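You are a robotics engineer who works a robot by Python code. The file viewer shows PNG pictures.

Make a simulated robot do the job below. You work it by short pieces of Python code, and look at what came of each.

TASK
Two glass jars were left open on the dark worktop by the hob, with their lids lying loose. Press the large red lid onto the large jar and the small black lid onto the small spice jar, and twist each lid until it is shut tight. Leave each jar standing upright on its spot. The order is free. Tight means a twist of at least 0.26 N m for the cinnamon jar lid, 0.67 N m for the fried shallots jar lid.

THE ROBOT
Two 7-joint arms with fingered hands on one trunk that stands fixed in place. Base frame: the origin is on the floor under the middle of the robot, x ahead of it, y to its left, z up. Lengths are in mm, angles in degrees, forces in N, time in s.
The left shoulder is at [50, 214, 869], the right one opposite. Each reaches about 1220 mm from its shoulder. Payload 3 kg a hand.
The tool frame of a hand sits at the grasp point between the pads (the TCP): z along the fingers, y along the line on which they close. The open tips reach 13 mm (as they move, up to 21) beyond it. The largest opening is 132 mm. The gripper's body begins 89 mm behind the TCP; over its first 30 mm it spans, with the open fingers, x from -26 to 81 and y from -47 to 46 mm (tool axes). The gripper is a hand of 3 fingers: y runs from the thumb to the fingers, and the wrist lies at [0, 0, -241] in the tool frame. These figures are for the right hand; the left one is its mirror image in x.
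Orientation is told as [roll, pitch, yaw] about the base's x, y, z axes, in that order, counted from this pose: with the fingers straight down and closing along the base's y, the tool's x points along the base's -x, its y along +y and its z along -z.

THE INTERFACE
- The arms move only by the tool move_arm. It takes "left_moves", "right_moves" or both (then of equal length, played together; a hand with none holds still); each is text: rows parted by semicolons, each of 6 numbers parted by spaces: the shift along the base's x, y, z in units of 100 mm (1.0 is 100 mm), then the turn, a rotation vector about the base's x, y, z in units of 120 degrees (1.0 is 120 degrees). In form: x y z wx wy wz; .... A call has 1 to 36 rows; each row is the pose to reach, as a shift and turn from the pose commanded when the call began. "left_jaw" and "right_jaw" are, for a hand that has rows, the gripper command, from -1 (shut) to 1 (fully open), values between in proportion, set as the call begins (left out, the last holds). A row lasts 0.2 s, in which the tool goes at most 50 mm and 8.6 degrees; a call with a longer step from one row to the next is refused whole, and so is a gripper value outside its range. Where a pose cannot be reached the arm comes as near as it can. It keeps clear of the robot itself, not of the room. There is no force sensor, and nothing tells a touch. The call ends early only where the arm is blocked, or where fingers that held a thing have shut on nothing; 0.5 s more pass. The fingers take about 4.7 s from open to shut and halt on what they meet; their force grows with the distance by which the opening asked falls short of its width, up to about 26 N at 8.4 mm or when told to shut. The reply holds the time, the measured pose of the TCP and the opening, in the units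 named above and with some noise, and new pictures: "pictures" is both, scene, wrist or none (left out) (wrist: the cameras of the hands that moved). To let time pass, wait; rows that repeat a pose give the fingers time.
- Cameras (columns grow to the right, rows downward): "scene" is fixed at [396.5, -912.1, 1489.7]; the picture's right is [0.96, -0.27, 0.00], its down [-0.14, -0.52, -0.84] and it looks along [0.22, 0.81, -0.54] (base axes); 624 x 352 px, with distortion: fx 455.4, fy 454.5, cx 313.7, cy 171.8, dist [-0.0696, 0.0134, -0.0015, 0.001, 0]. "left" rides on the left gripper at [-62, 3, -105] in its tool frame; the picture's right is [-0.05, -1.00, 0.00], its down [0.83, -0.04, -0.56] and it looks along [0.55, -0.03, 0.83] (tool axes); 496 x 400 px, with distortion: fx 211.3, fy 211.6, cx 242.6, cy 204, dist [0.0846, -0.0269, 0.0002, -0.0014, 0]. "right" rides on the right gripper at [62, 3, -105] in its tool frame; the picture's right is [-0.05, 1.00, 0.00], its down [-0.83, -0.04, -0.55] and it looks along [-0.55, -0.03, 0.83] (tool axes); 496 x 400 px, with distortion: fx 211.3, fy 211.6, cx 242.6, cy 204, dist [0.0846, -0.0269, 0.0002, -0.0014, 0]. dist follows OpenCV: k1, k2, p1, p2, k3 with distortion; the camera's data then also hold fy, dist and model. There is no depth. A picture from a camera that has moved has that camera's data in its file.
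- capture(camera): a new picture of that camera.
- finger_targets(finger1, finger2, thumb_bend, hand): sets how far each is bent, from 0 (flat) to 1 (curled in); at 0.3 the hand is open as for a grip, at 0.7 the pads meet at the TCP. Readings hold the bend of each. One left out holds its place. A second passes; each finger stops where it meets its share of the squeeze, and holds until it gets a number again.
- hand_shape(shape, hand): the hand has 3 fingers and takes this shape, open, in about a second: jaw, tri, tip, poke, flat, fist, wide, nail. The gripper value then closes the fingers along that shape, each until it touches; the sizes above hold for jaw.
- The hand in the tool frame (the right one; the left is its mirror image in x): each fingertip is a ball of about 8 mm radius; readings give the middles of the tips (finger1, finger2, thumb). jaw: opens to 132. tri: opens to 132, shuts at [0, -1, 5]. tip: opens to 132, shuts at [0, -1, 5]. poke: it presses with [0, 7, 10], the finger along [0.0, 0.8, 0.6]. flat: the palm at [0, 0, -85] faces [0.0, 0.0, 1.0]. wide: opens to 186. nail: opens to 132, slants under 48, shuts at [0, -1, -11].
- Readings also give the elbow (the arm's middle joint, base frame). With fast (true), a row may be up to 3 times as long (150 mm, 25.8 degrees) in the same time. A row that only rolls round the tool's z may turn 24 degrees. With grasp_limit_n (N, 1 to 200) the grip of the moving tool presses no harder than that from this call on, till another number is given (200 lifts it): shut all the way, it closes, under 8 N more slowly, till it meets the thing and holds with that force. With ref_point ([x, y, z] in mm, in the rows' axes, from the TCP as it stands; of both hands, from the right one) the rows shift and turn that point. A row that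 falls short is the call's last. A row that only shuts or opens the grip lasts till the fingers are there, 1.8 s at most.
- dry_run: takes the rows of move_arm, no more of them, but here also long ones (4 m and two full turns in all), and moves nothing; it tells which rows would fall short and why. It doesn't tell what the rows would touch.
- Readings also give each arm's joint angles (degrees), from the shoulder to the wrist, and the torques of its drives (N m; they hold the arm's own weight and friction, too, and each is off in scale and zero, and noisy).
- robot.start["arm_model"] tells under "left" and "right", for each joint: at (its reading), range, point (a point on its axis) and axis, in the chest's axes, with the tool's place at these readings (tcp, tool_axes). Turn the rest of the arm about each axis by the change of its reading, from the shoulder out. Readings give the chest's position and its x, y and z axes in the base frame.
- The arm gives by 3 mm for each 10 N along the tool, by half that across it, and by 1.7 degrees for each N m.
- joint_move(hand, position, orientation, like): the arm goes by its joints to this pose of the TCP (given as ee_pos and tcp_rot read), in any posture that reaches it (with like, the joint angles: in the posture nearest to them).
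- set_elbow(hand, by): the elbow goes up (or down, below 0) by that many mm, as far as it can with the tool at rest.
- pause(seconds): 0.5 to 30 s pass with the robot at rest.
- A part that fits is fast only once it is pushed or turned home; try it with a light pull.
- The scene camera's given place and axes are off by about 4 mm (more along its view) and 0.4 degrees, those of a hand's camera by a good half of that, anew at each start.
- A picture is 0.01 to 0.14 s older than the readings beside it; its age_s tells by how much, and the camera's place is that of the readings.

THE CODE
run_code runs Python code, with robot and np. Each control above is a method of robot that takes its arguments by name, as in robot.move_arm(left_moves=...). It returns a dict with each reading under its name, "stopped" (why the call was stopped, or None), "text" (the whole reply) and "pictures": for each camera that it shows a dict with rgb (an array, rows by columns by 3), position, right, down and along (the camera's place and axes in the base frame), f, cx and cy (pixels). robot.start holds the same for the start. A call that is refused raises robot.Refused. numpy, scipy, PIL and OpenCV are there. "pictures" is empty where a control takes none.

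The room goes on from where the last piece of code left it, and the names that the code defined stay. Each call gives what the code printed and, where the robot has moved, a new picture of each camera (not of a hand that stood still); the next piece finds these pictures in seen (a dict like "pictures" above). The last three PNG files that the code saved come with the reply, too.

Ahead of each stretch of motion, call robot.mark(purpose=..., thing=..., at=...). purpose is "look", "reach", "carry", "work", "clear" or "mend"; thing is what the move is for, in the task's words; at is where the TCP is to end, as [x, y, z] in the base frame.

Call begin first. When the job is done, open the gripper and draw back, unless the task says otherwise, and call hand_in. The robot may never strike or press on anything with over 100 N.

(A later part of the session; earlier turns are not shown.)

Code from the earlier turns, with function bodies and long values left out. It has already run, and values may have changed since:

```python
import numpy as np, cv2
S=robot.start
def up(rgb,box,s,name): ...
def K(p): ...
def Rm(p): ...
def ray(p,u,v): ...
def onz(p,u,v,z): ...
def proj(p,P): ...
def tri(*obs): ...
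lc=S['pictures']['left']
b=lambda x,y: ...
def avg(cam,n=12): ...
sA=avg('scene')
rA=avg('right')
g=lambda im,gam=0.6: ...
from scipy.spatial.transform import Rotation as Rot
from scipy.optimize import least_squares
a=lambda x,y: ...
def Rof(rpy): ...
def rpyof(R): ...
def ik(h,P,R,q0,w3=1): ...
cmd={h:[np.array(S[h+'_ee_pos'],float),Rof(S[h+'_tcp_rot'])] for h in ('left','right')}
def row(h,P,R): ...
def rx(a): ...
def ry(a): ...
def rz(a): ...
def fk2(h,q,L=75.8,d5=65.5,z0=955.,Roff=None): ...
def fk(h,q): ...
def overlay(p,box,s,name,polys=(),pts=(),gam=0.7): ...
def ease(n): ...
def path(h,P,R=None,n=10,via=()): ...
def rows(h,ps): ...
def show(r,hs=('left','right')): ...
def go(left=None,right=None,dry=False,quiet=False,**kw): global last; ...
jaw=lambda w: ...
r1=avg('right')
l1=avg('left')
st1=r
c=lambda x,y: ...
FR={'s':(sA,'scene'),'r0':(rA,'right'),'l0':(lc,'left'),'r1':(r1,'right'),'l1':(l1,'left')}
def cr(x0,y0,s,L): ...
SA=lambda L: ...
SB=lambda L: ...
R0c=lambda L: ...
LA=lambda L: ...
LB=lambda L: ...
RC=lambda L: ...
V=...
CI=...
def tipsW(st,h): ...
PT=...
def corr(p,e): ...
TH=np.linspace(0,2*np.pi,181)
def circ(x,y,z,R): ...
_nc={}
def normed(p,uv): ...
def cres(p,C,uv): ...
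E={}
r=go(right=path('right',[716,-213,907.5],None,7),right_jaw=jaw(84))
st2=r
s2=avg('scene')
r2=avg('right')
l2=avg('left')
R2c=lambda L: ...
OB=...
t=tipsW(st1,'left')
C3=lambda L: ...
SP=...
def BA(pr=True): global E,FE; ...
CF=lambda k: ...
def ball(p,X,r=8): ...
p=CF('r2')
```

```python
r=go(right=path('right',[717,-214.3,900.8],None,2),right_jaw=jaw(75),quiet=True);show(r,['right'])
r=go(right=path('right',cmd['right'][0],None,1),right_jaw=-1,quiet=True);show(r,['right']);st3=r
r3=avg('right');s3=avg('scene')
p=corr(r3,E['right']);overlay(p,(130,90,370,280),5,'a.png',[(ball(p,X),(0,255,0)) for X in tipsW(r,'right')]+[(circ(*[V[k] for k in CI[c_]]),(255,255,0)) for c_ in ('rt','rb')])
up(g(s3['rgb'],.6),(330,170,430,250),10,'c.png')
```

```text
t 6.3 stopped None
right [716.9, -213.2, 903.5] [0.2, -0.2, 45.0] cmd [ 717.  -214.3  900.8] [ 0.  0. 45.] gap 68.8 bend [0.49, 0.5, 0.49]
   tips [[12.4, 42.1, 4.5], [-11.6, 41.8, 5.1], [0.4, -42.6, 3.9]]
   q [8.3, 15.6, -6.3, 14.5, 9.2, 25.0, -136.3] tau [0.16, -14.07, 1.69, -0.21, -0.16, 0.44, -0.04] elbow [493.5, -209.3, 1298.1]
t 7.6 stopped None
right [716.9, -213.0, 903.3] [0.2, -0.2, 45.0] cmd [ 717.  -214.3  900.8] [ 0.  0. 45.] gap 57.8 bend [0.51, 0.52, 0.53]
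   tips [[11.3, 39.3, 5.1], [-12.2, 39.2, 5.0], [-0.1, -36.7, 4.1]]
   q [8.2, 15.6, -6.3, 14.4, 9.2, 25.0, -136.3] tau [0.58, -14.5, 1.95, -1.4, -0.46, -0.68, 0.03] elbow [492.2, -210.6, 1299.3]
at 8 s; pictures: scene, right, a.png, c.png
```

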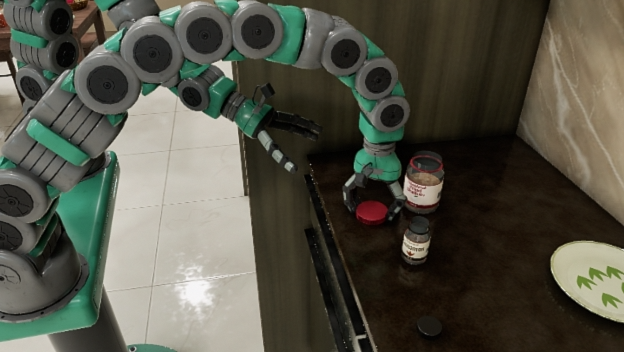

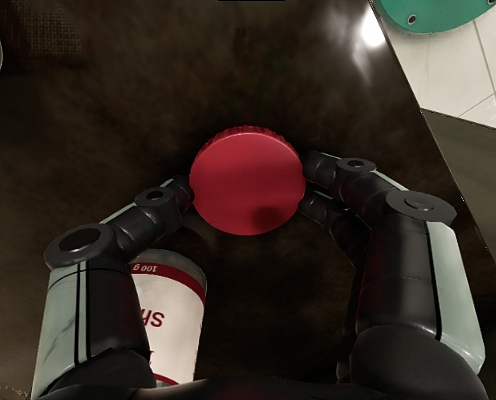

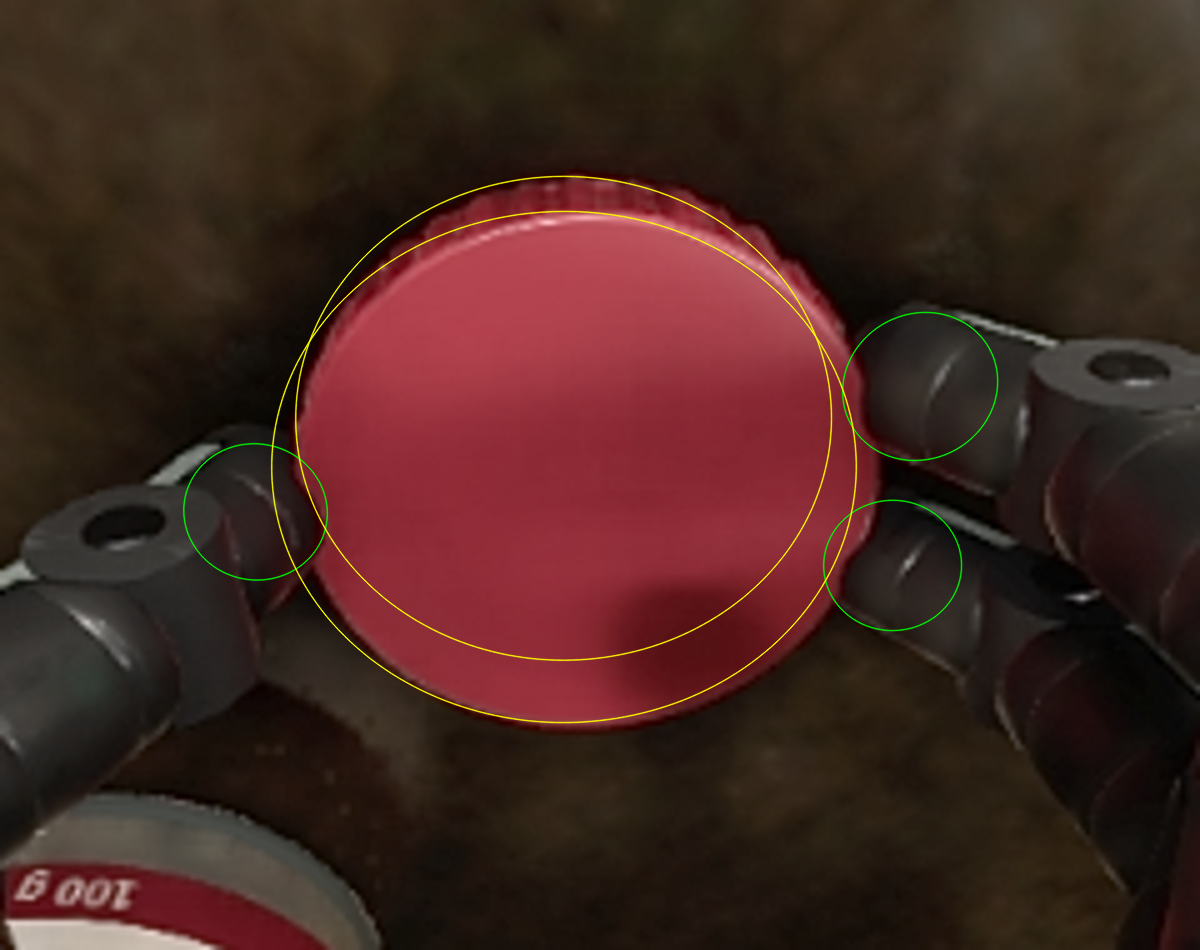

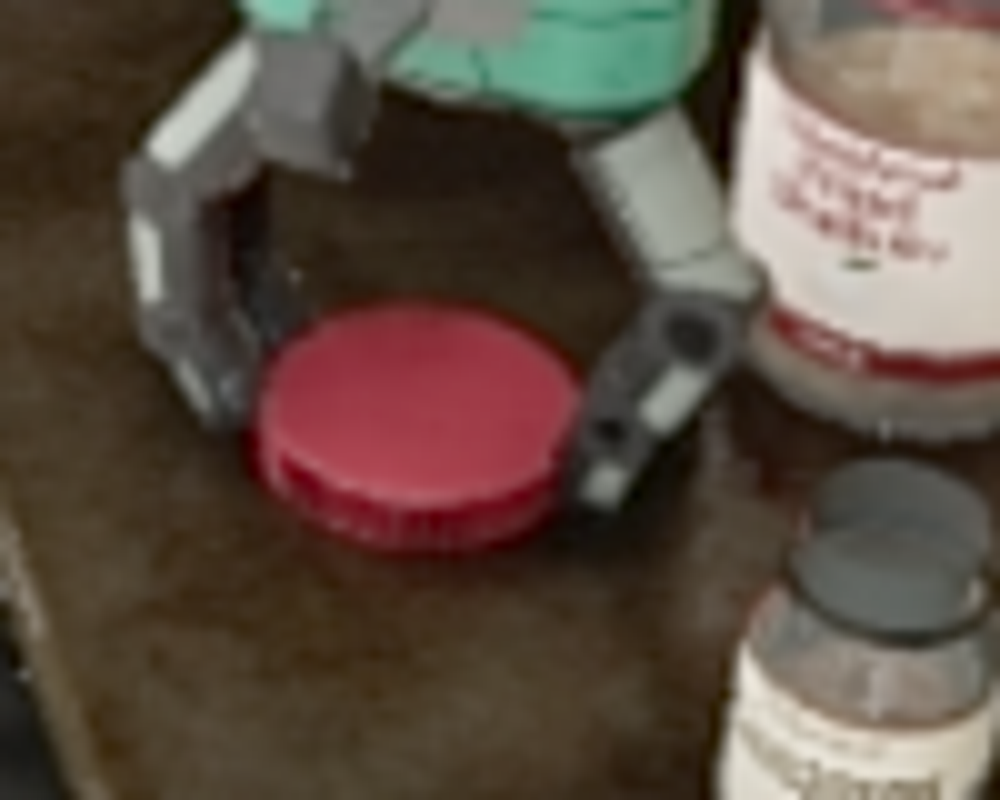

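```python
def side(x,y,z,yaw,pitch,back=0):
    R=Rof([0,pitch,yaw]);return np.array([x,y,z])-R@np.array([0,1.5,3+back]),R
PLb,RLb=side(V['bx'],V['by'],940,-15,-80)
pre=PLb-RLb@[0,0,30]
pr=path('right',[738,-215,1092],Rof([0,0,74]),9,via=[(717,-214,1000)]);pr+=[pr[-1]]*7
pl=[tuple(cmd['left'])]*4+path('left',pre,RLb,12,via=[(680,-160,965)])
go(pl,pr,dry=True)
q=np.array(r['left_joint angles']);q2=np.array(r['right_joint angles']);ok=True
for (P,R),(P2,R2) in zip(pl,pr):
    q,e=ik('left',P,R,q);q2,e2=ik('right',P2,R2,q2)
    A=np.vstack([fk('left',q)[2][:-1],P+R@[0,75,0],P+R@[0,-75,0],P+R@[-70,0,-125],P+R@[0,0,-100]]);B=np.vstack([fk('right',q2)[2],P2+R2@[0,40,0],P2+R2@[0,-40,0],P2+R2@[0,55,-50],P2+R2@[70,0,-125],P2+R2@[0,0,-100]])
    d=np.linalg.norm(A[:,None]-B,axis=2).min();w=np.linalg.norm(A[:,:2]-[491,88],axis=1).min()
    print(P,q,round(e,1),P2,q2[5:],round(e2,1),d.round(),w.round());ok&=(e<1)&(e2<1)&(d>45)&(w>110)
if ok:
    robot.mark(purpose='reach',thing='large jar (red lid lifted clear meanwhile)',at=PLb.round().tolist())
    r=go(pl,pr);st4=r
    s4=avg('scene');r4=avg('right');l4=avg('left')
    up(g(r4['rgb'],.7),(0,0,496,400),3,'a.png');up(g(l4['rgb'],.7),(0,0,496,400),3,'b.png')
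```

```text
every row is in reach
left fingertips at the last pose, as now bent (base frame): [[827.0, -126.0, 956.0], [823.0, -125.0, 933.0], [786.0, -269.0, 945.0]]
right fingertips at the last pose, as now bent (base frame): [[697.0, -216.0, 1087.0], [704.0, -193.0, 1087.0], [773.0, -225.0, 1088.0]]
[ 590. -130. 1025.] [-32.55   3.32  -0.01  35.57   0.07 -12.08  89.97] 0.0 [ 717.1  -214.26  914.78] [  25.31 -137.12] 0.0 134.0 132.0
[ 590. -130. 1025.] [-32.55   3.32  -0.    35.57   0.08 -12.08  89.96] 0.0 [ 717.6  -214.24  934.24] [  26.34 -139.99] 0.0 128.0 132.0
[ 590. -130. 1025.] [-32.55   3.32  -0.    35.57   0.08 -12.08  89.96] 0.0 [ 718.79 -214.24  958.05] [  27.7  -143.53] 0.0 124.0 132.0
[ 590. -130. 1025.] [-32.55   3.32  -0.    35.57   0.08 -12.08  89.96] 0.0 [ 720.86 -214.28  984.55] [  29.33 -147.51] 0.0 125.0 132.0
[ 599.11 -133.02 1019.08] [-32.93   3.96  -0.    35.4    1.98 -12.76  88.9 ] 0.0 [ 723.85 -214.38 1011.78] [  31.19 -151.65] 0.0 124.0 132.0
[ 611.47 -137.08 1011.54] [-33.39   4.83  -0.    35.11   4.25 -13.62  87.76] 0.0 [ 727.54 -214.53 1037.72] [  33.17 -155.64] 0.0 121.0 133.0
[ 626.95 -142.09 1002.81] [-33.92   5.89  -0.    34.68   6.73 -14.56  86.66] 0.0 [ 731.48 -214.7  1060.59] [  35.17 -159.19] 0.0 119.0 136.0
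[ 645.25 -147.92  993.46] [-34.45   7.11  -0.    34.08   9.31 -15.51  85.67] 0.0 [ 735.14 -214.87 1078.97] [  37.03 -162.07] 0.0 123.0 141.0
[ 665.86 -154.39  984.08] [-34.95   8.44  -0.    33.28  11.92 -16.37  84.76] 0.0 [ 738. -215. 1092.] [  38.58 -164.13] 0.0 128.0 145.0
[ 688.07 -161.24  975.18] [-35.39   9.83  -0.    32.3   14.5  -17.07  83.86] 0.0 [ 738. -215. 1092.] [  38.58 -164.13] 0.0 127.0 148.0
[ 711.02 -168.21  967.21] [-35.75  11.21  -0.    31.17  17.   -17.6   82.93] 0.0 [ 738. -215. 1092.] [  38.58 -164.13] 0.0 112.0 154.0
[ 733.7  -175.    960.44] [-36.01  12.54  -0.    29.95  19.36 -17.93  81.92] 0.0 [ 738. -215. 1092.] [  38.58 -164.13] 0.0 95.0 157.0
[ 755.07 -181.31  954.97] [-36.2   13.76  -0.    28.71  21.53 -18.1   80.82] 0.0 [ 738. -215. 1092.] [  38.58 -164.13] 0.0 82.0 159.0
[ 774.15 -186.87  950.79] [-36.31  14.83   0.    27.53  23.46 -18.15  79.71] 0.0 [ 738. -215. 1092.] [  38.58 -164.13] 0.0 73.0 159.0
[ 790.09 -191.48  947.77] [-36.37  15.72   0.    26.49  25.07 -18.12  78.65] 0.0 [ 738. -215. 1092.] [  38.58 -164.13] 0.0 69.0 160.0
[ 802.28 -194.98  945.73] [-36.4   16.41   0.    25.67  26.31 -18.06  77.76] 0.0 [ 738. -215. 1092.] [  38.58 -164.13] 0.0 67.0 161.0
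t 11.2 stopped None
left [799.3, -196.0, 946.6] [1.5, -80.1, -16.4] cmd [ 802.28 -194.98  945.73] [  0. -80. -15.] gap 132.1 bend [0.3, 0.3, 0.3]
   tips [[-12.0, 74.2, 5.0], [12.0, 73.9, 5.3], [1.1, -75.1, 4.1]]
   q [-31.4, 16.3, -7.3, 25.5, 32.9, -17.1, 83.2] tau [1.15, -16.79, 1.68, 0.13, -0.04, 0.14, -0.04] elbow [388.0, -70.9, 1197.0]
right [739.4, -213.7, 1093.0] [-0.1, 0.0, 74.2] cmd [ 738. -215. 1092.] [ 0.  0. 74.] gap 57.4 bend [0.52, 0.52, 0.53]
   tips [[11.3, 39.3, 5.1], [-11.5, 38.0, 5.2], [-0.1, -36.7, 4.1]]
   q [9.0, 17.9, -5.0, 1.9, 6.7, 39.3, -161.8] tau [-0.35, -20.48, 1.91, -4.63, -0.05, -0.05, 0.04] elbow [490.0, -222.8, 1341.9]
at 11 s; pictures: scene, right, left, a.png, b.png
```

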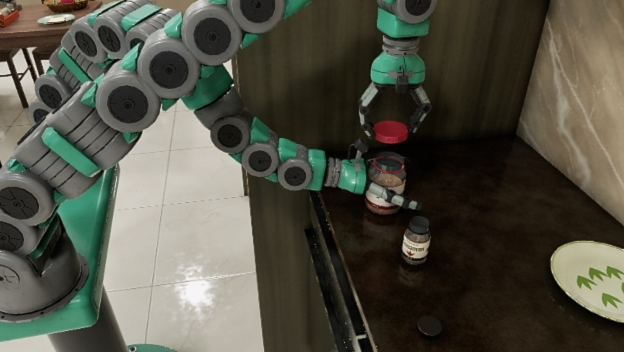

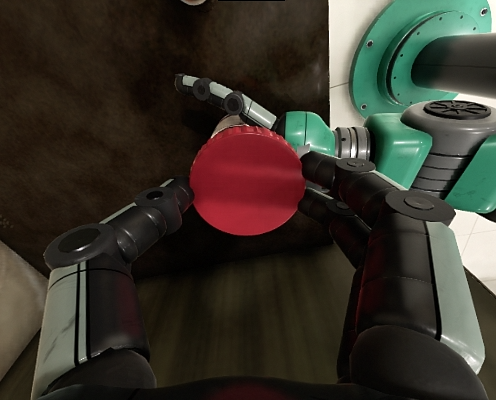

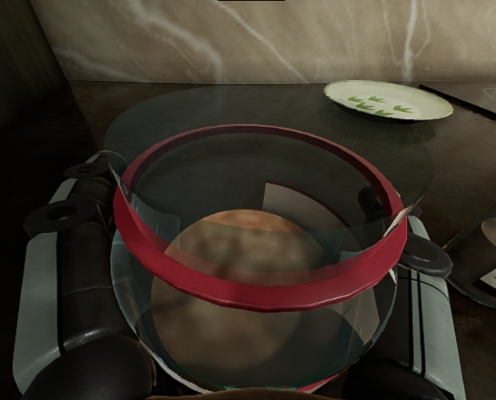

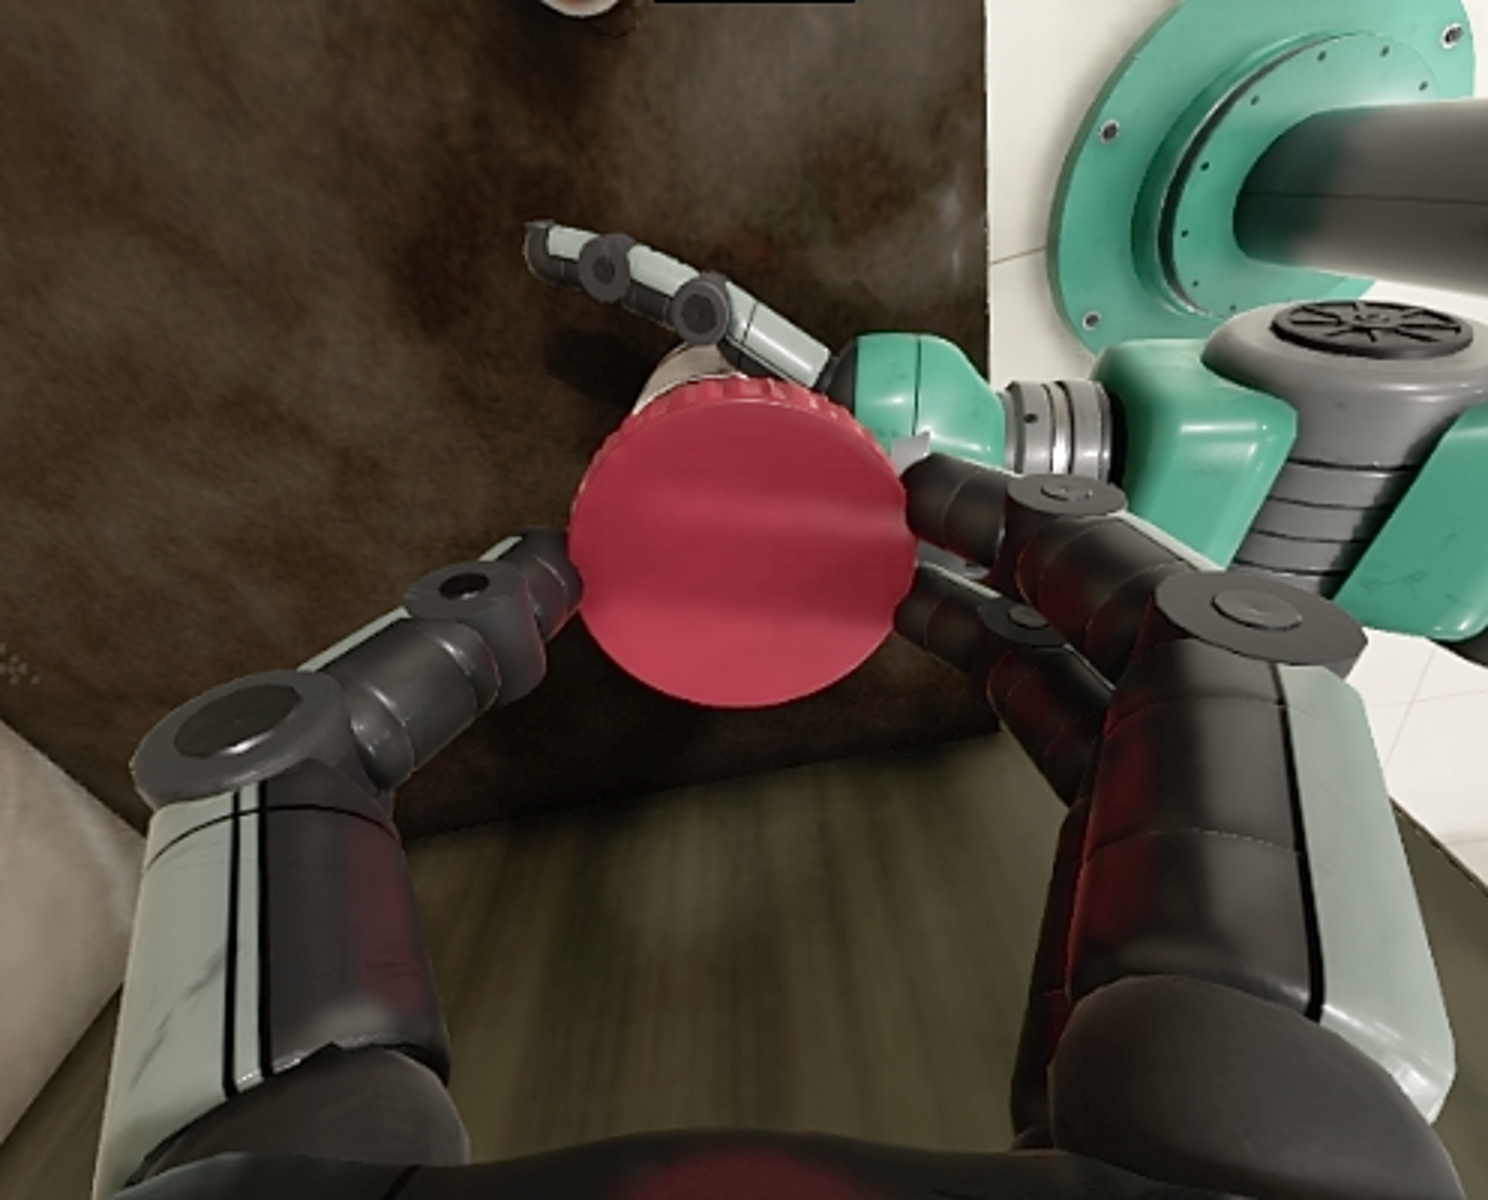

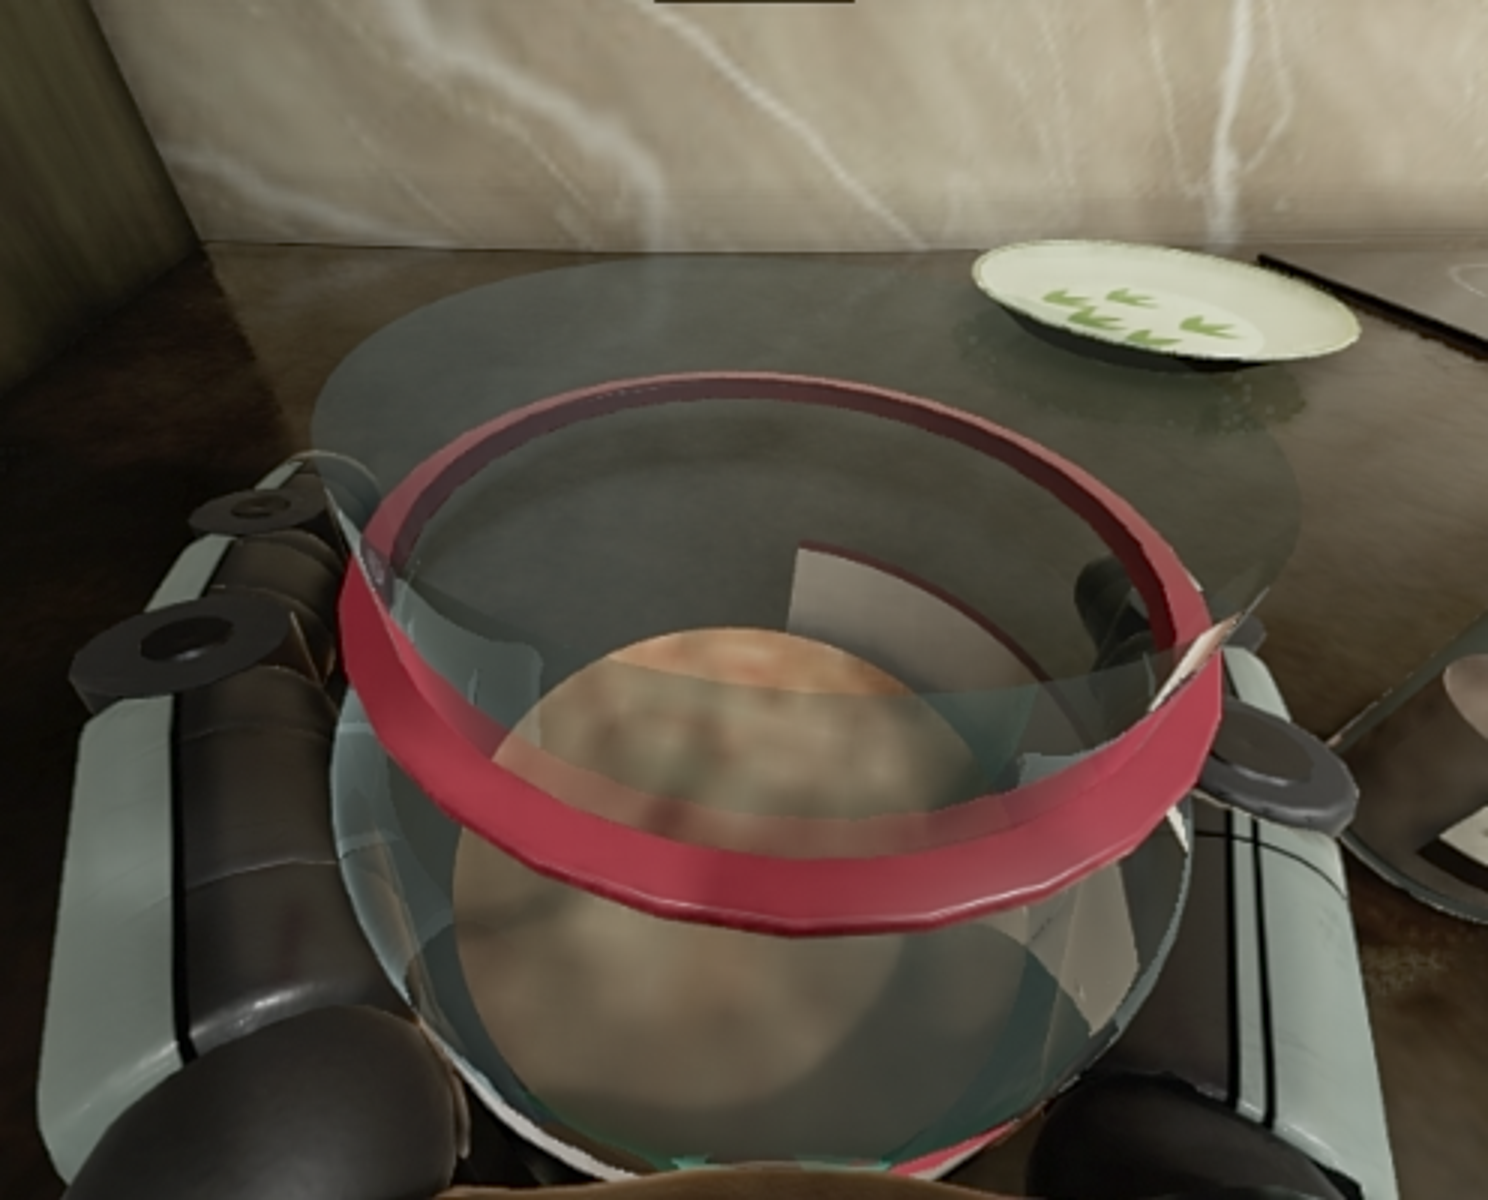

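```python
p=corr(s4,E['scene']);overlay(p,(270,100,460,280),6,'a.png',[(circ(*[V[k] for k in CI[c_]]),(255,255,0)) for c_ in ('br','b0','sr','s0')],gam=.6)
up(g(s3['rgb'],.6),(270,100,460,280),6,'b.png')
p=corr(l4,E['left'])
uv=C3([(313,430),(350,352),(450,295),(600,259),(740,252),(900,268),(1240,410),(1300,510),(1270,590),(1150,655),(1000,686),(850,694),(700,680),(560,652),(430,595)])
f=least_squares(lambda x:cres(p,[*x,V['bRn']],uv),[760,-190,1007]);print(f.x,f.fun)
print(p['position'],r['text'])
```

```text
[ 753.23 -184.2  1008.72] [ 0.85  0.33 -1.3  -1.49 -1.52 -1.95 -1.6   1.8   2.56 -0.77 -2.46 -2.04 -1.44  1.15  2.08]
[ 710.81 -167.76 1027.47] time_s: 11.2
left_ee_pos: [799.3, -196.0, 946.6]
left_tcp_rot: [1.5, -80.1, -16.4]
left_finger_gap: 132.1
left_shape: jaw
left_bend: [0.3, 0.3, 0.3]
left_fingertips: [[-12.0, 74.2, 5.0], [12.0, 73.9, 5.3], [1.1, -75.1, 4.1]]
left_joint angles: [-31.4, 16.3, -7.3, 25.5, 32.9, -17.1, 83.2]
left_joint torques: [1.15, -16.79, 1.68, 0.13, -0.04, 0.14, -0.04]
left_elbow: [388.0, -70.9, 1197.0]
right_ee_pos: [739.4, -213.7, 1093.0]
right_tcp_rot: [-0.1, 0.0, 74.2]
right_finger_gap: 57.4
right_shape: jaw
right_bend: [0.52, 0.52, 0.53]
right_fingertips: [[11.3, 39.3, 5.1], [-11.5, 38.0, 5.2], [-0.1, -36.7, 4.1]]
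right_joint angles: [9.0, 17.9, -5.0, 1.9, 6.7, 39.3, -161.8]
right_joint torques: [-0.35, -20.48, 1.91, -4.63, -0.05, -0.05, 0.04]
right_elbow: [490.0, -222.8, 1341.9]
left joints allow a turn about the tool's z of: [260.0, -120.0]
right joints allow a turn about the tool's z of: [330.0, -10.0]
chest position: [0.3, 0.4, 954.6]
chest axes: [[1.0, -0.0001, 0.0], [0.0001, 1.0, 0.0], [0.0, 0.0, 1.0]]
at 11 s; pictures: a.png, b.png
```

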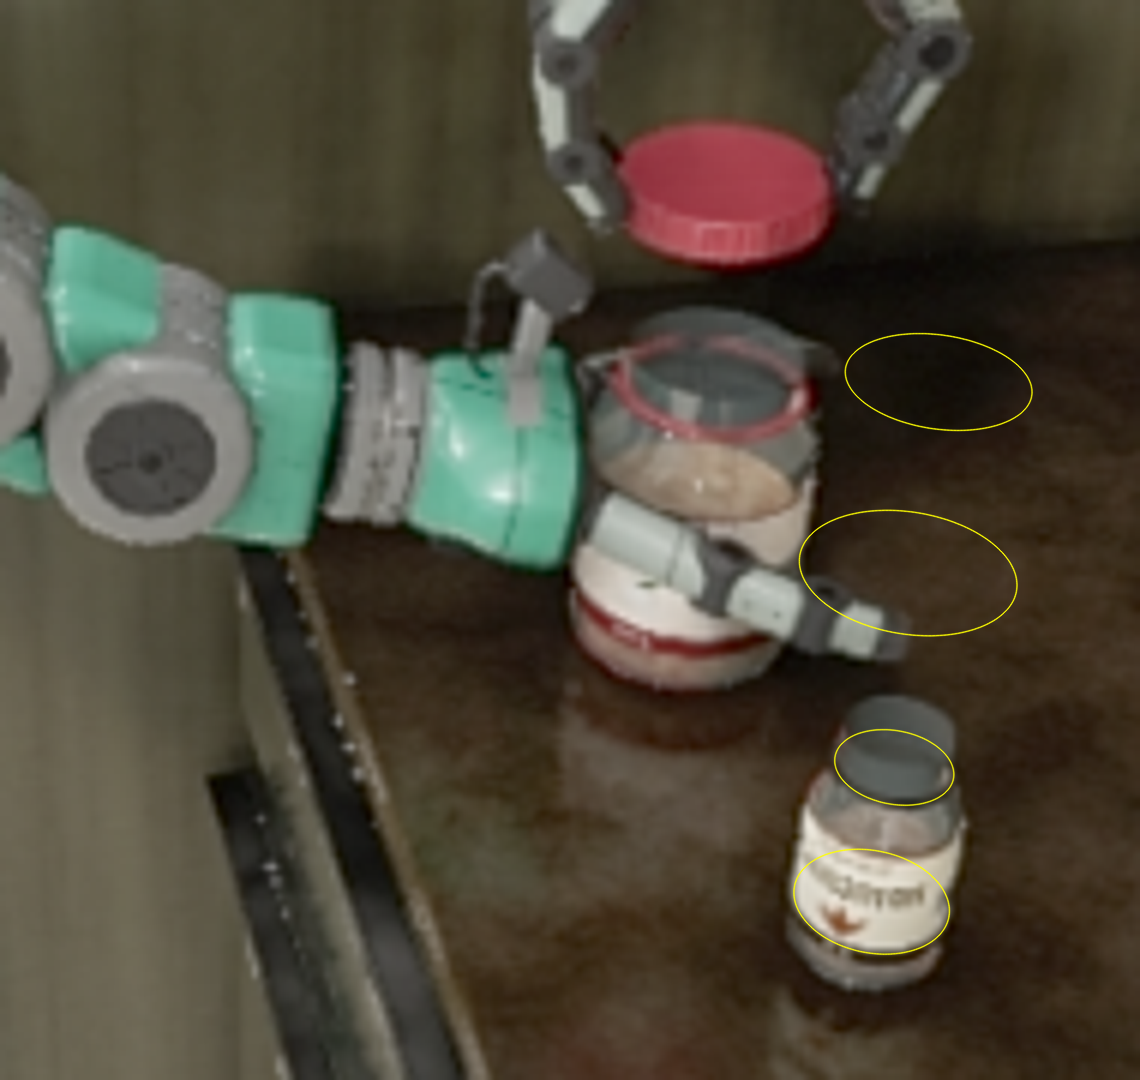

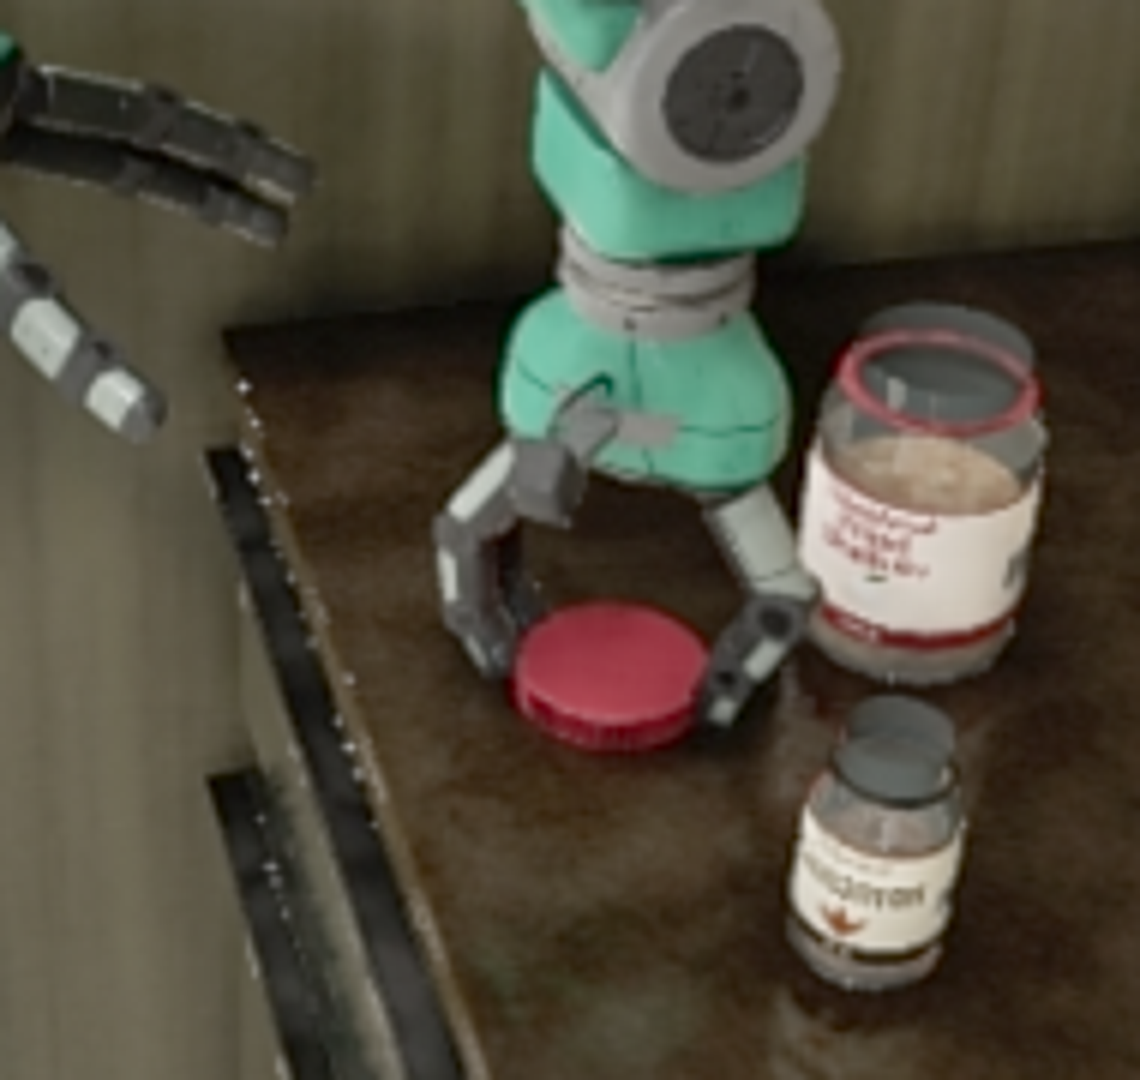

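```python
def cres3(p,C,Rj,R,uv):
    H=Rm(p).T@np.c_[Rj[:,0]*R,Rj[:,1]*R,C-p['position']];Hi=np.linalg.inv(H)
    Q=Hi.T@np.diag([1,1,-1.])@Hi;n=normed(p,uv);l=n@Q
    return (l*n).sum(1)/(2*np.linalg.norm(l[:,:2],axis=1))*p['f']
def fitjar(obs,x0,z0,fixtilt=False):
    # obs: (pic, z of circle when standing, radius, uv, sigma); returns mouth centre (height z0 when standing), tilt
    def f(x):
        Rj=Rot.from_rotvec(np.radians([x[3],x[4],0])).as_matrix()
        return np.concatenate([cres3(p,x[:3]+Rj[:,2]*(z-z0),Rj,R,uv)/s for p,z,R,uv,s in obs]+[x[3:]*(100 if fixtilt else .01)])
    s=least_squares(f,np.r_[x0,0,0]);return s.x,np.sqrt(np.mean(s.fun**2)).round(2),np.sqrt(np.diag(np.linalg.pinv(s.jac.T@s.jac)))
S6=lambda L:cr(270,100,6,L);ps=corr(s4,E['scene']);p=corr(l4,E['left'])
obs=[(ps,V['bzr'],V['bRr'],S6([(616,375),(650,416),(720,436),(785,423),(806,397),(760,352),(690,339)]),.4),(ps,V['bl0'],V['bR'],S6([(585,590),(630,627),(690,641),(740,635)]),.4),(ps,V['bl1'],V['bR'],S6([(670,510),(720,520),(780,511)]),.4)]
print(fitjar(obs,[753,-184,1008],V['bzt']))
print(fitjar(obs+[(p,V['bzt'],V['bRn'],uv,2)],[753,-184,1008],V['bzt']))
print(fitjar([(p,V['bzt'],V['bRn'],uv,1)],[753,-184,1008],V['bzt']))
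```

```text
(array([ 758.49, -181.54, 1005.22,    0.43,    1.71]), np.float64(0.6), array([2.28, 4.44, 3.32, 0.83, 0.84]))
(array([ 753.54, -184.44, 1008.47,   -0.2 ,   -0.06]), np.float64(1.4), array([0.15, 0.17, 0.14, 0.39, 0.32]))
(array([ 752.99, -183.99, 1008.69,    0.16,    1.06]), np.float64(0.97), array([0.08, 0.1 , 0.08, 0.22, 0.21]))
at 11 s; pictures: none, as the robot has not moved
```

```python
HOME_B=np.array([V['bx'],V['by']]);HOME_S=np.array([V['sx'],V['sy']])
P,R=side(753,-184,940,-15,-80)
robot.mark(purpose='mend',thing='large jar',at=P.round().tolist())
r=go(path('left',P,R,6),quiet=True);show(r,['left']);st5=r
s5=avg('scene');l5=avg('left')
up(g(l5['rgb'],.6),(0,0,496,400),3,'a.png');up(g(s5['rgb'],.6),(270,100,460,280),6,'b.png')
```

```text
t 12.9 stopped None
left [751.1, -186.6, 939.9] [1.9, -80.2, -16.8] cmd [ 749.76 -184.68  940.52] [  0. -80. -15.] gap 132.1 bend [0.3, 0.3, 0.3]
   tips [[-12.0, 74.2, 5.0], [12.0, 73.9, 5.3], [1.1, -75.1, 4.1]]
   q [-35.7, 15.0, -6.5, 28.6, 32.7, -19.4, 86.9] tau [-0.54, -20.81, 0.33, -1.42, 0.0, -1.13, -0.07] elbow [360.4, -71.3, 1204.8]
at 13 s; pictures: scene, left, a.png, b.png
```

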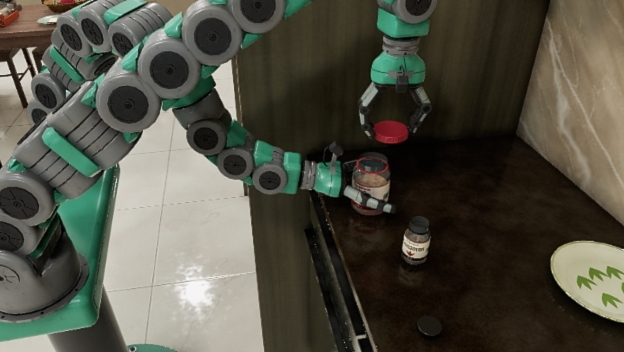

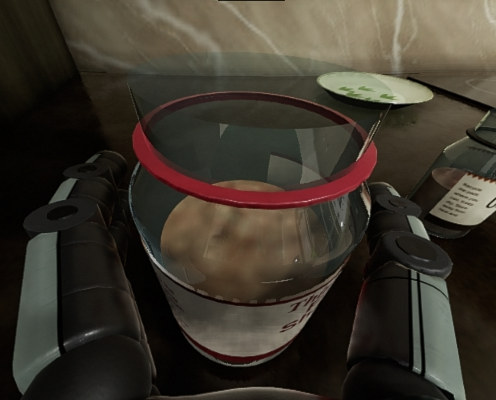

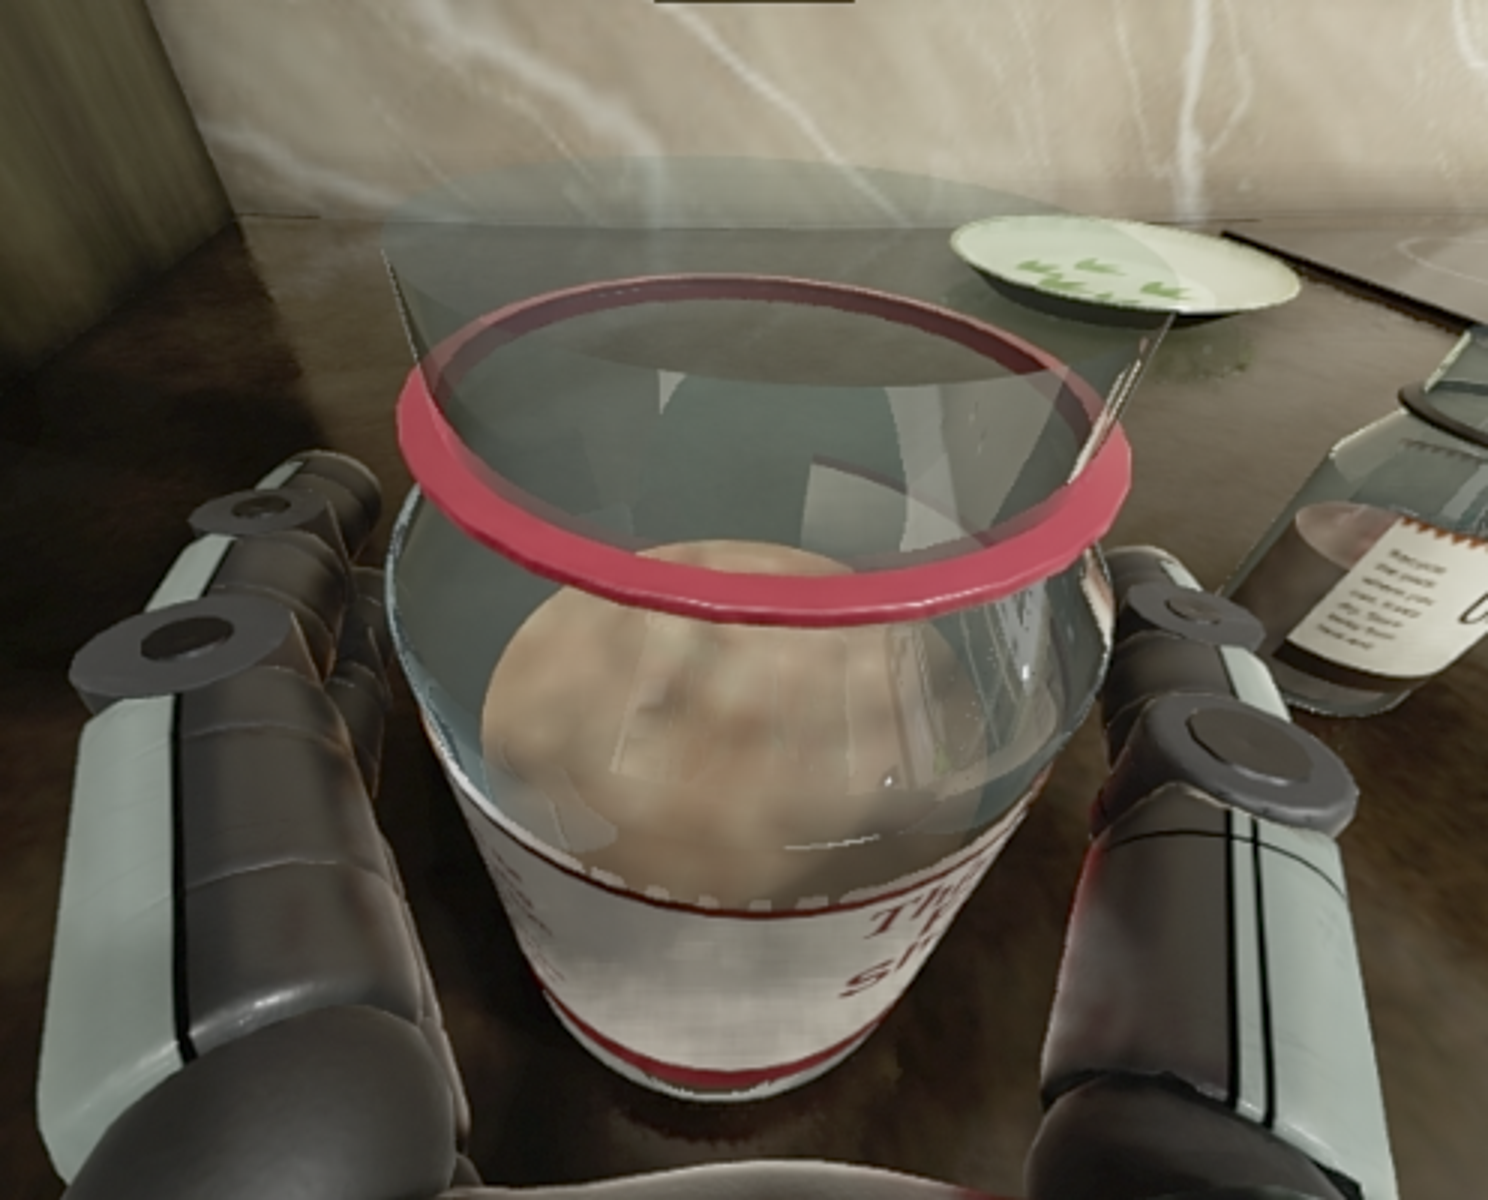

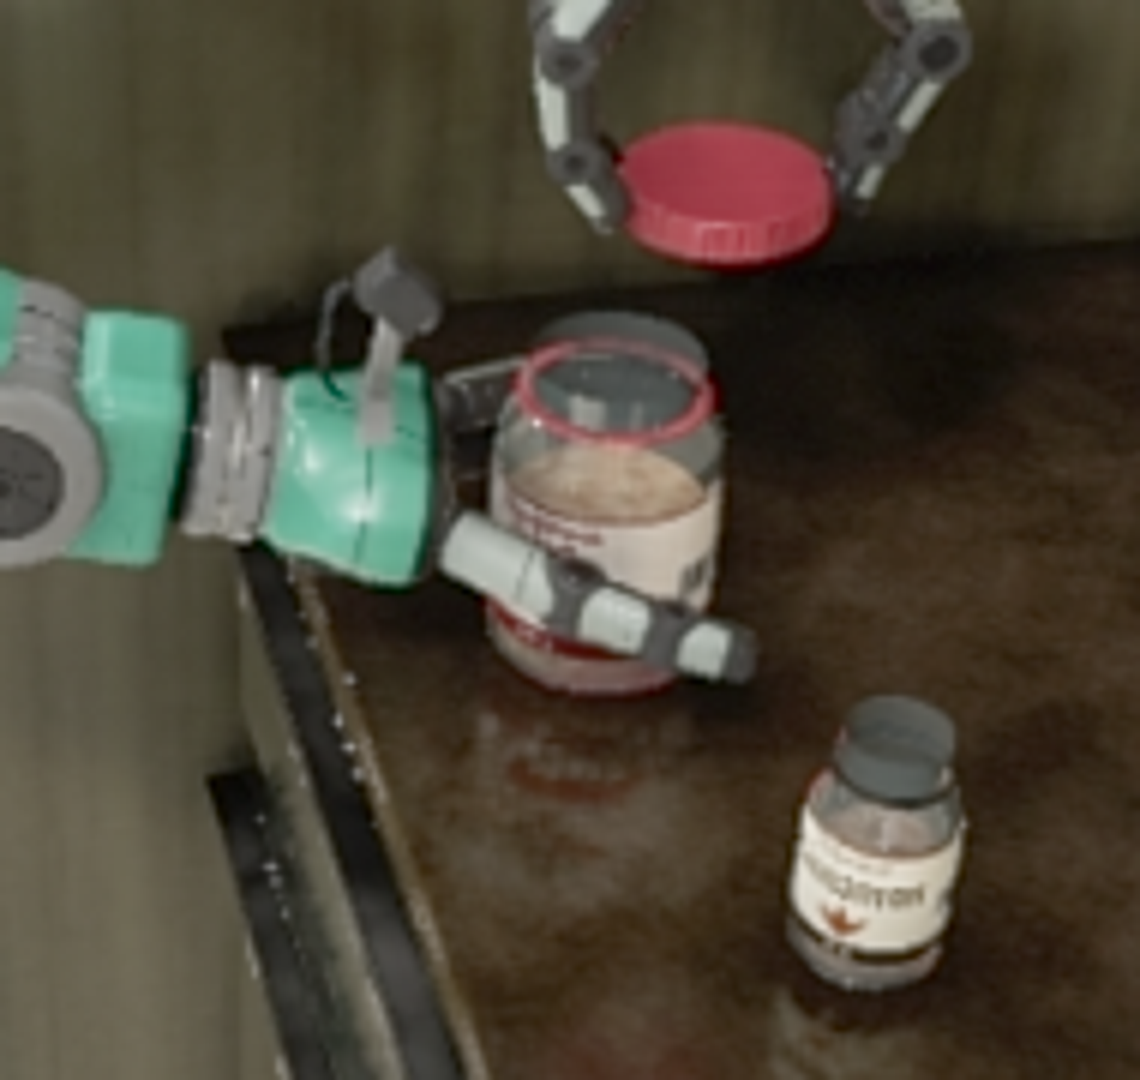

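```python
r=robot.pause(seconds=1.0);print(r['time_s'])
l6=avg('left');s6=avg('scene')
print('diff',np.abs(l6['rgb']-l5['rgb'])[60:360,130:380].mean(),np.abs(l6['rgb']-l5['rgb'])[60:360,130:380].max(),np.abs(s6['rgb']-s5['rgb'])[150:220,350:395].max())
p=corr(l5,E['left']);ps=corr(s5,E['scene'])
o_t=C3([(384,228),(440,187),(550,162),(700,155),(850,165),(1000,190),(1120,228),(1200,278),(1130,352),(1040,373),(900,385),(700,372),(560,343),(450,302)])
o_1=C3([(490,822),(560,870),(650,902),(750,913),(850,904),(930,881),(1000,840)])
o_0=C3([(570,1017),(640,1056),(720,1071),(800,1062),(860,1030)])
o_sr=S6([(521,385),(555,424),(620,441),(685,428),(708,398),(670,357),(600,344),(545,358)]);o_s1=S6([(520,497),(570,520),(630,526),(690,510)])
obs=[(p,V['bzt'],V['bRn'],o_t,1),(p,V['bl1'],V['bR'],o_1,1),(p,V['bl0'],V['bR'],o_0,1)]
print(fitjar(obs,[722,-178,1008],V['bzt']));print(fitjar([(ps,V['bzr'],V['bRr'],o_sr,.4),(ps,V['bl1'],V['bR'],o_s1,.4)],[722,-178,1008],V['bzt'],True))
V.update(cx=722,cy=-178);CI.update(cr=('cx','cy','bzr','bRr'),ct=('cx','cy','bzt','bRn'),c1=('cx','cy','bl1','bR'),c0=('cx','cy','bl0','bR'))
FR['l5']=(l5,'left');OB+=[('l5','ct',o_t),('l5','c1',o_1),('l5','c0',o_0),('s','cr',o_sr),('s','c1',o_s1),('l5','s0',C3([(1290,640),(1330,663),(1390,677),(1440,672)]))]
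s=BA()
p=CF('l5');overlay(dict(p,rgb=l6['rgb']),(0,0,496,400),3,'a.png',[(circ(*[V[k] for k in CI[c_]]),(255,255,0)) for c_ in ('ct','cr','c1','c0','sr','s0')]+[(ball(p,X),(0,255,0)) for X in tipsW(st5,'left')])
```

```text
13.9
diff 3.076175555555555 177.25 24.58333333333333
(array([ 720.24, -178.13, 1007.95,    0.53,   -0.2 ]), np.float64(1.04), array([0.11, 0.13, 0.08, 0.16, 0.11]))
(array([ 724.03, -176.62, 1005.55,   -0.  ,    0.  ]), np.float64(0.39), array([2.7 , 6.07, 4.3 , 0.01, 0.01]))
T=889.5(0.8) rx=716.4(0.5) ry=-213.7(0.4) rz=902.4(0.7) rR=33.0(0.1) bx=833.3(0.7) by=-202.0(0.5) bzr=994.0(0.6) bRr=31.9(0.2) bzt=1007.2(0.6) bRn=30.2(0.2) bl1=965.1(0.7) bl0=913.6(0.8) bR=39.2(0.3) sx=747.6(0.7) sy=-352.6(0.6) szr=961.4(0.7) sRr=17.7(0.2) szt=975.5(0.7) sRn=15.9(0.3) kx=696.9(0.9) ky=-514.4(0.9) kz=901.3(0.9) kR=19.2(0.2) sl1=946.3(0.9) sl0=908.1(0.9) sR=24.5(0.6) wx=492.5(4.0) wy=86.1(4.5) gx=803.9(1.2) gy=-228.5(0.6) gz=933.2(1.4) cx=721.9(0.6) cy=-178.1(0.5)
{'scene': array([ 2.83, -0.09, -1.06, -0.43, -0.17, -0.2 ]), 'left': array([-1.92, -0.63,  1.13,  0.28,  0.23, -0.03]), 'right': array([-0.09,  0.45, -1.  , -0.13,  0.1 , -0.06])} rms 1.10919752066522
at 14 s; pictures: scene, a.png
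```

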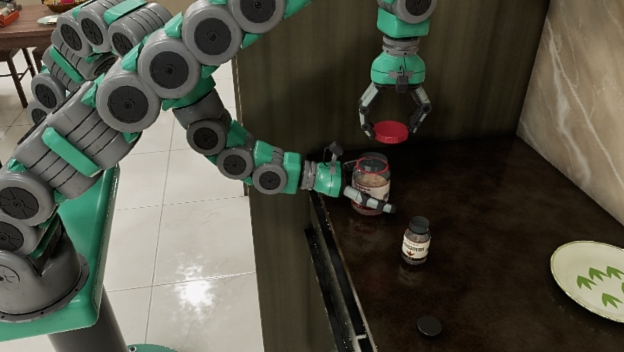

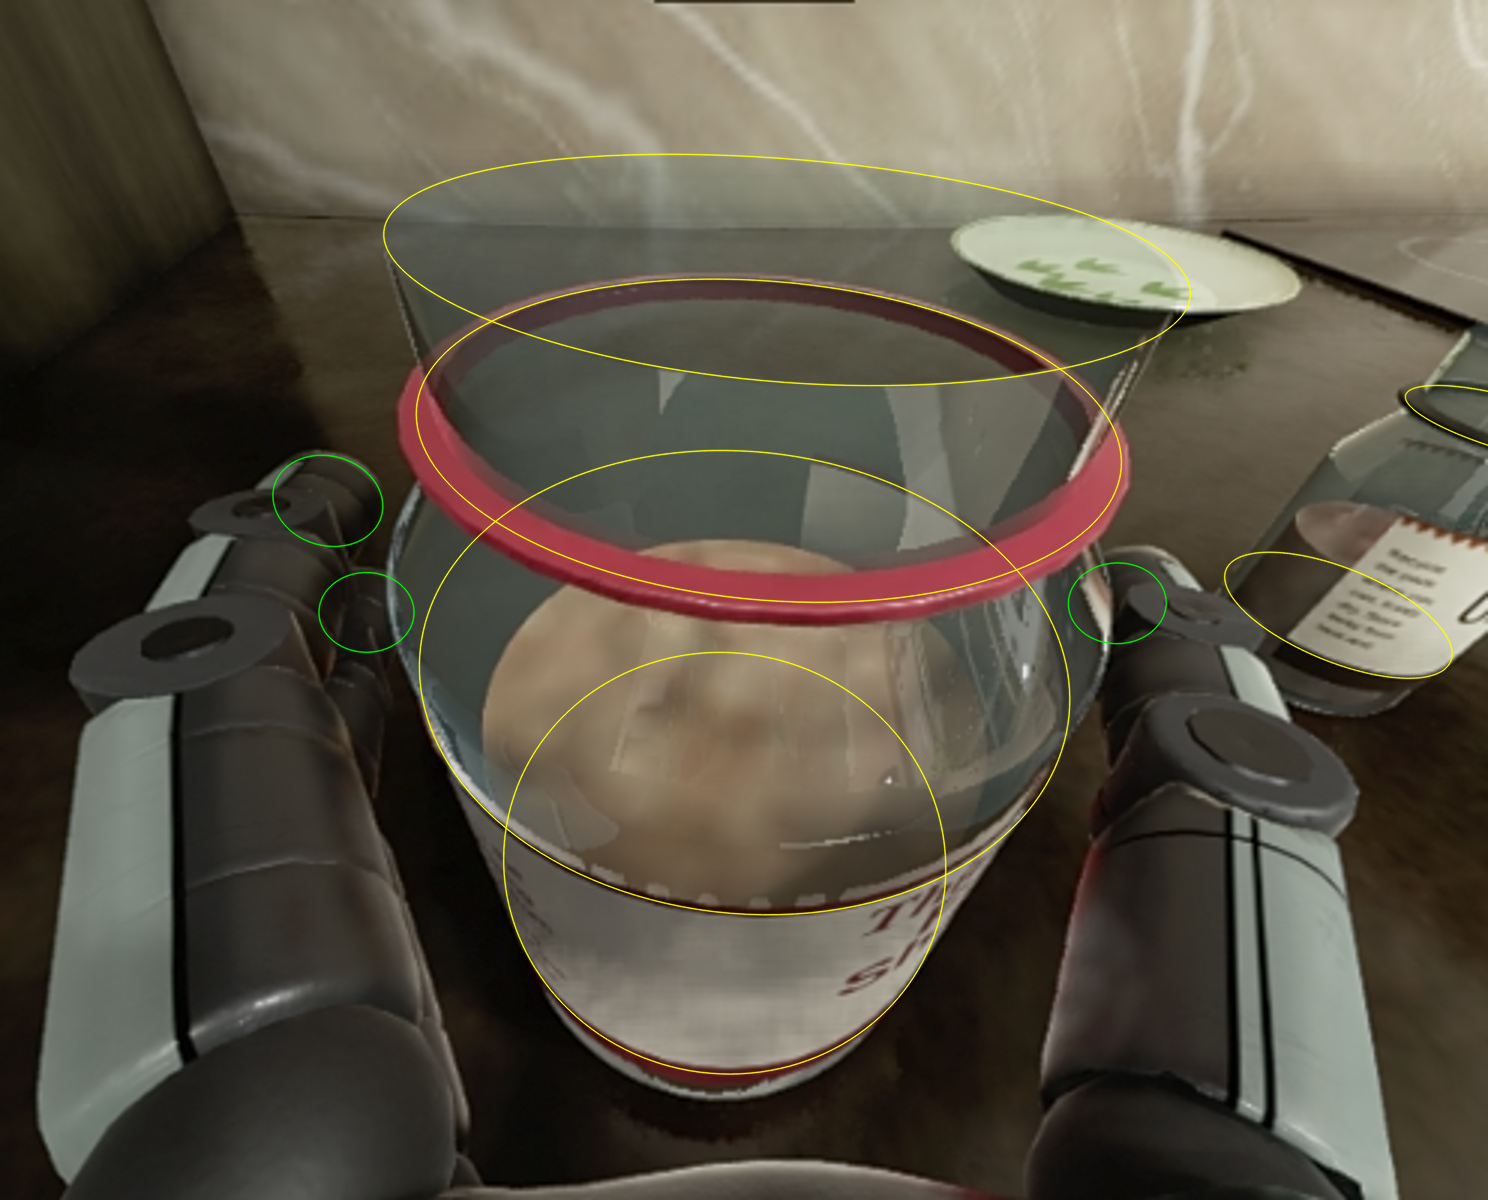

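```python
P,R=side(V['cx'],V['cy'],940,-15,-80);P=P-[1.0,-1.6,0]
robot.mark(purpose='reach',thing='large jar',at=P.round().tolist())
r=go(path('left',P,R,5),left_jaw=jaw(104),quiet=True);show(r,['left']);st7=r
l7=avg('left');p=corr(l7,E['left'])
overlay(p,(0,0,496,400),3,'a.png',[(circ(*[V[k] for k in CI[c_]]),(255,255,0)) for c_ in ('ct','cr','c1','c0','sr','s0')]+[(ball(p,X),(0,255,0)) for X in tipsW(r,'left')])
def intool(st,h,X): return Rof(st[h+'_tcp_rot']).T@(np.array(X)-st[h+'_ee_pos'])
print(intool(r,'left',[V['cx'],V['cy'],940]))
```

```text
t 15.3 stopped None
left [716.8, -179.5, 939.8] [1.9, -80.2, -16.8] cmd [ 717.65 -177.2   940.52] [  0. -80. -15.] gap 103.4 bend [0.39, 0.39, 0.39]
   tips [[-11.5, 59.4, 6.0], [12.5, 58.7, 6.7], [0.2, -58.3, 5.0]]
   q [-38.4, 14.0, -6.6, 30.4, 33.8, -20.6, 89.4] tau [0.04, -20.59, -0.09, -1.63, 0.03, -1.25, -0.11] elbow [335.7, -76.9, 1215.9]
[-0.96  2.65  4.47]
at 15 s; pictures: scene, left, a.png
```

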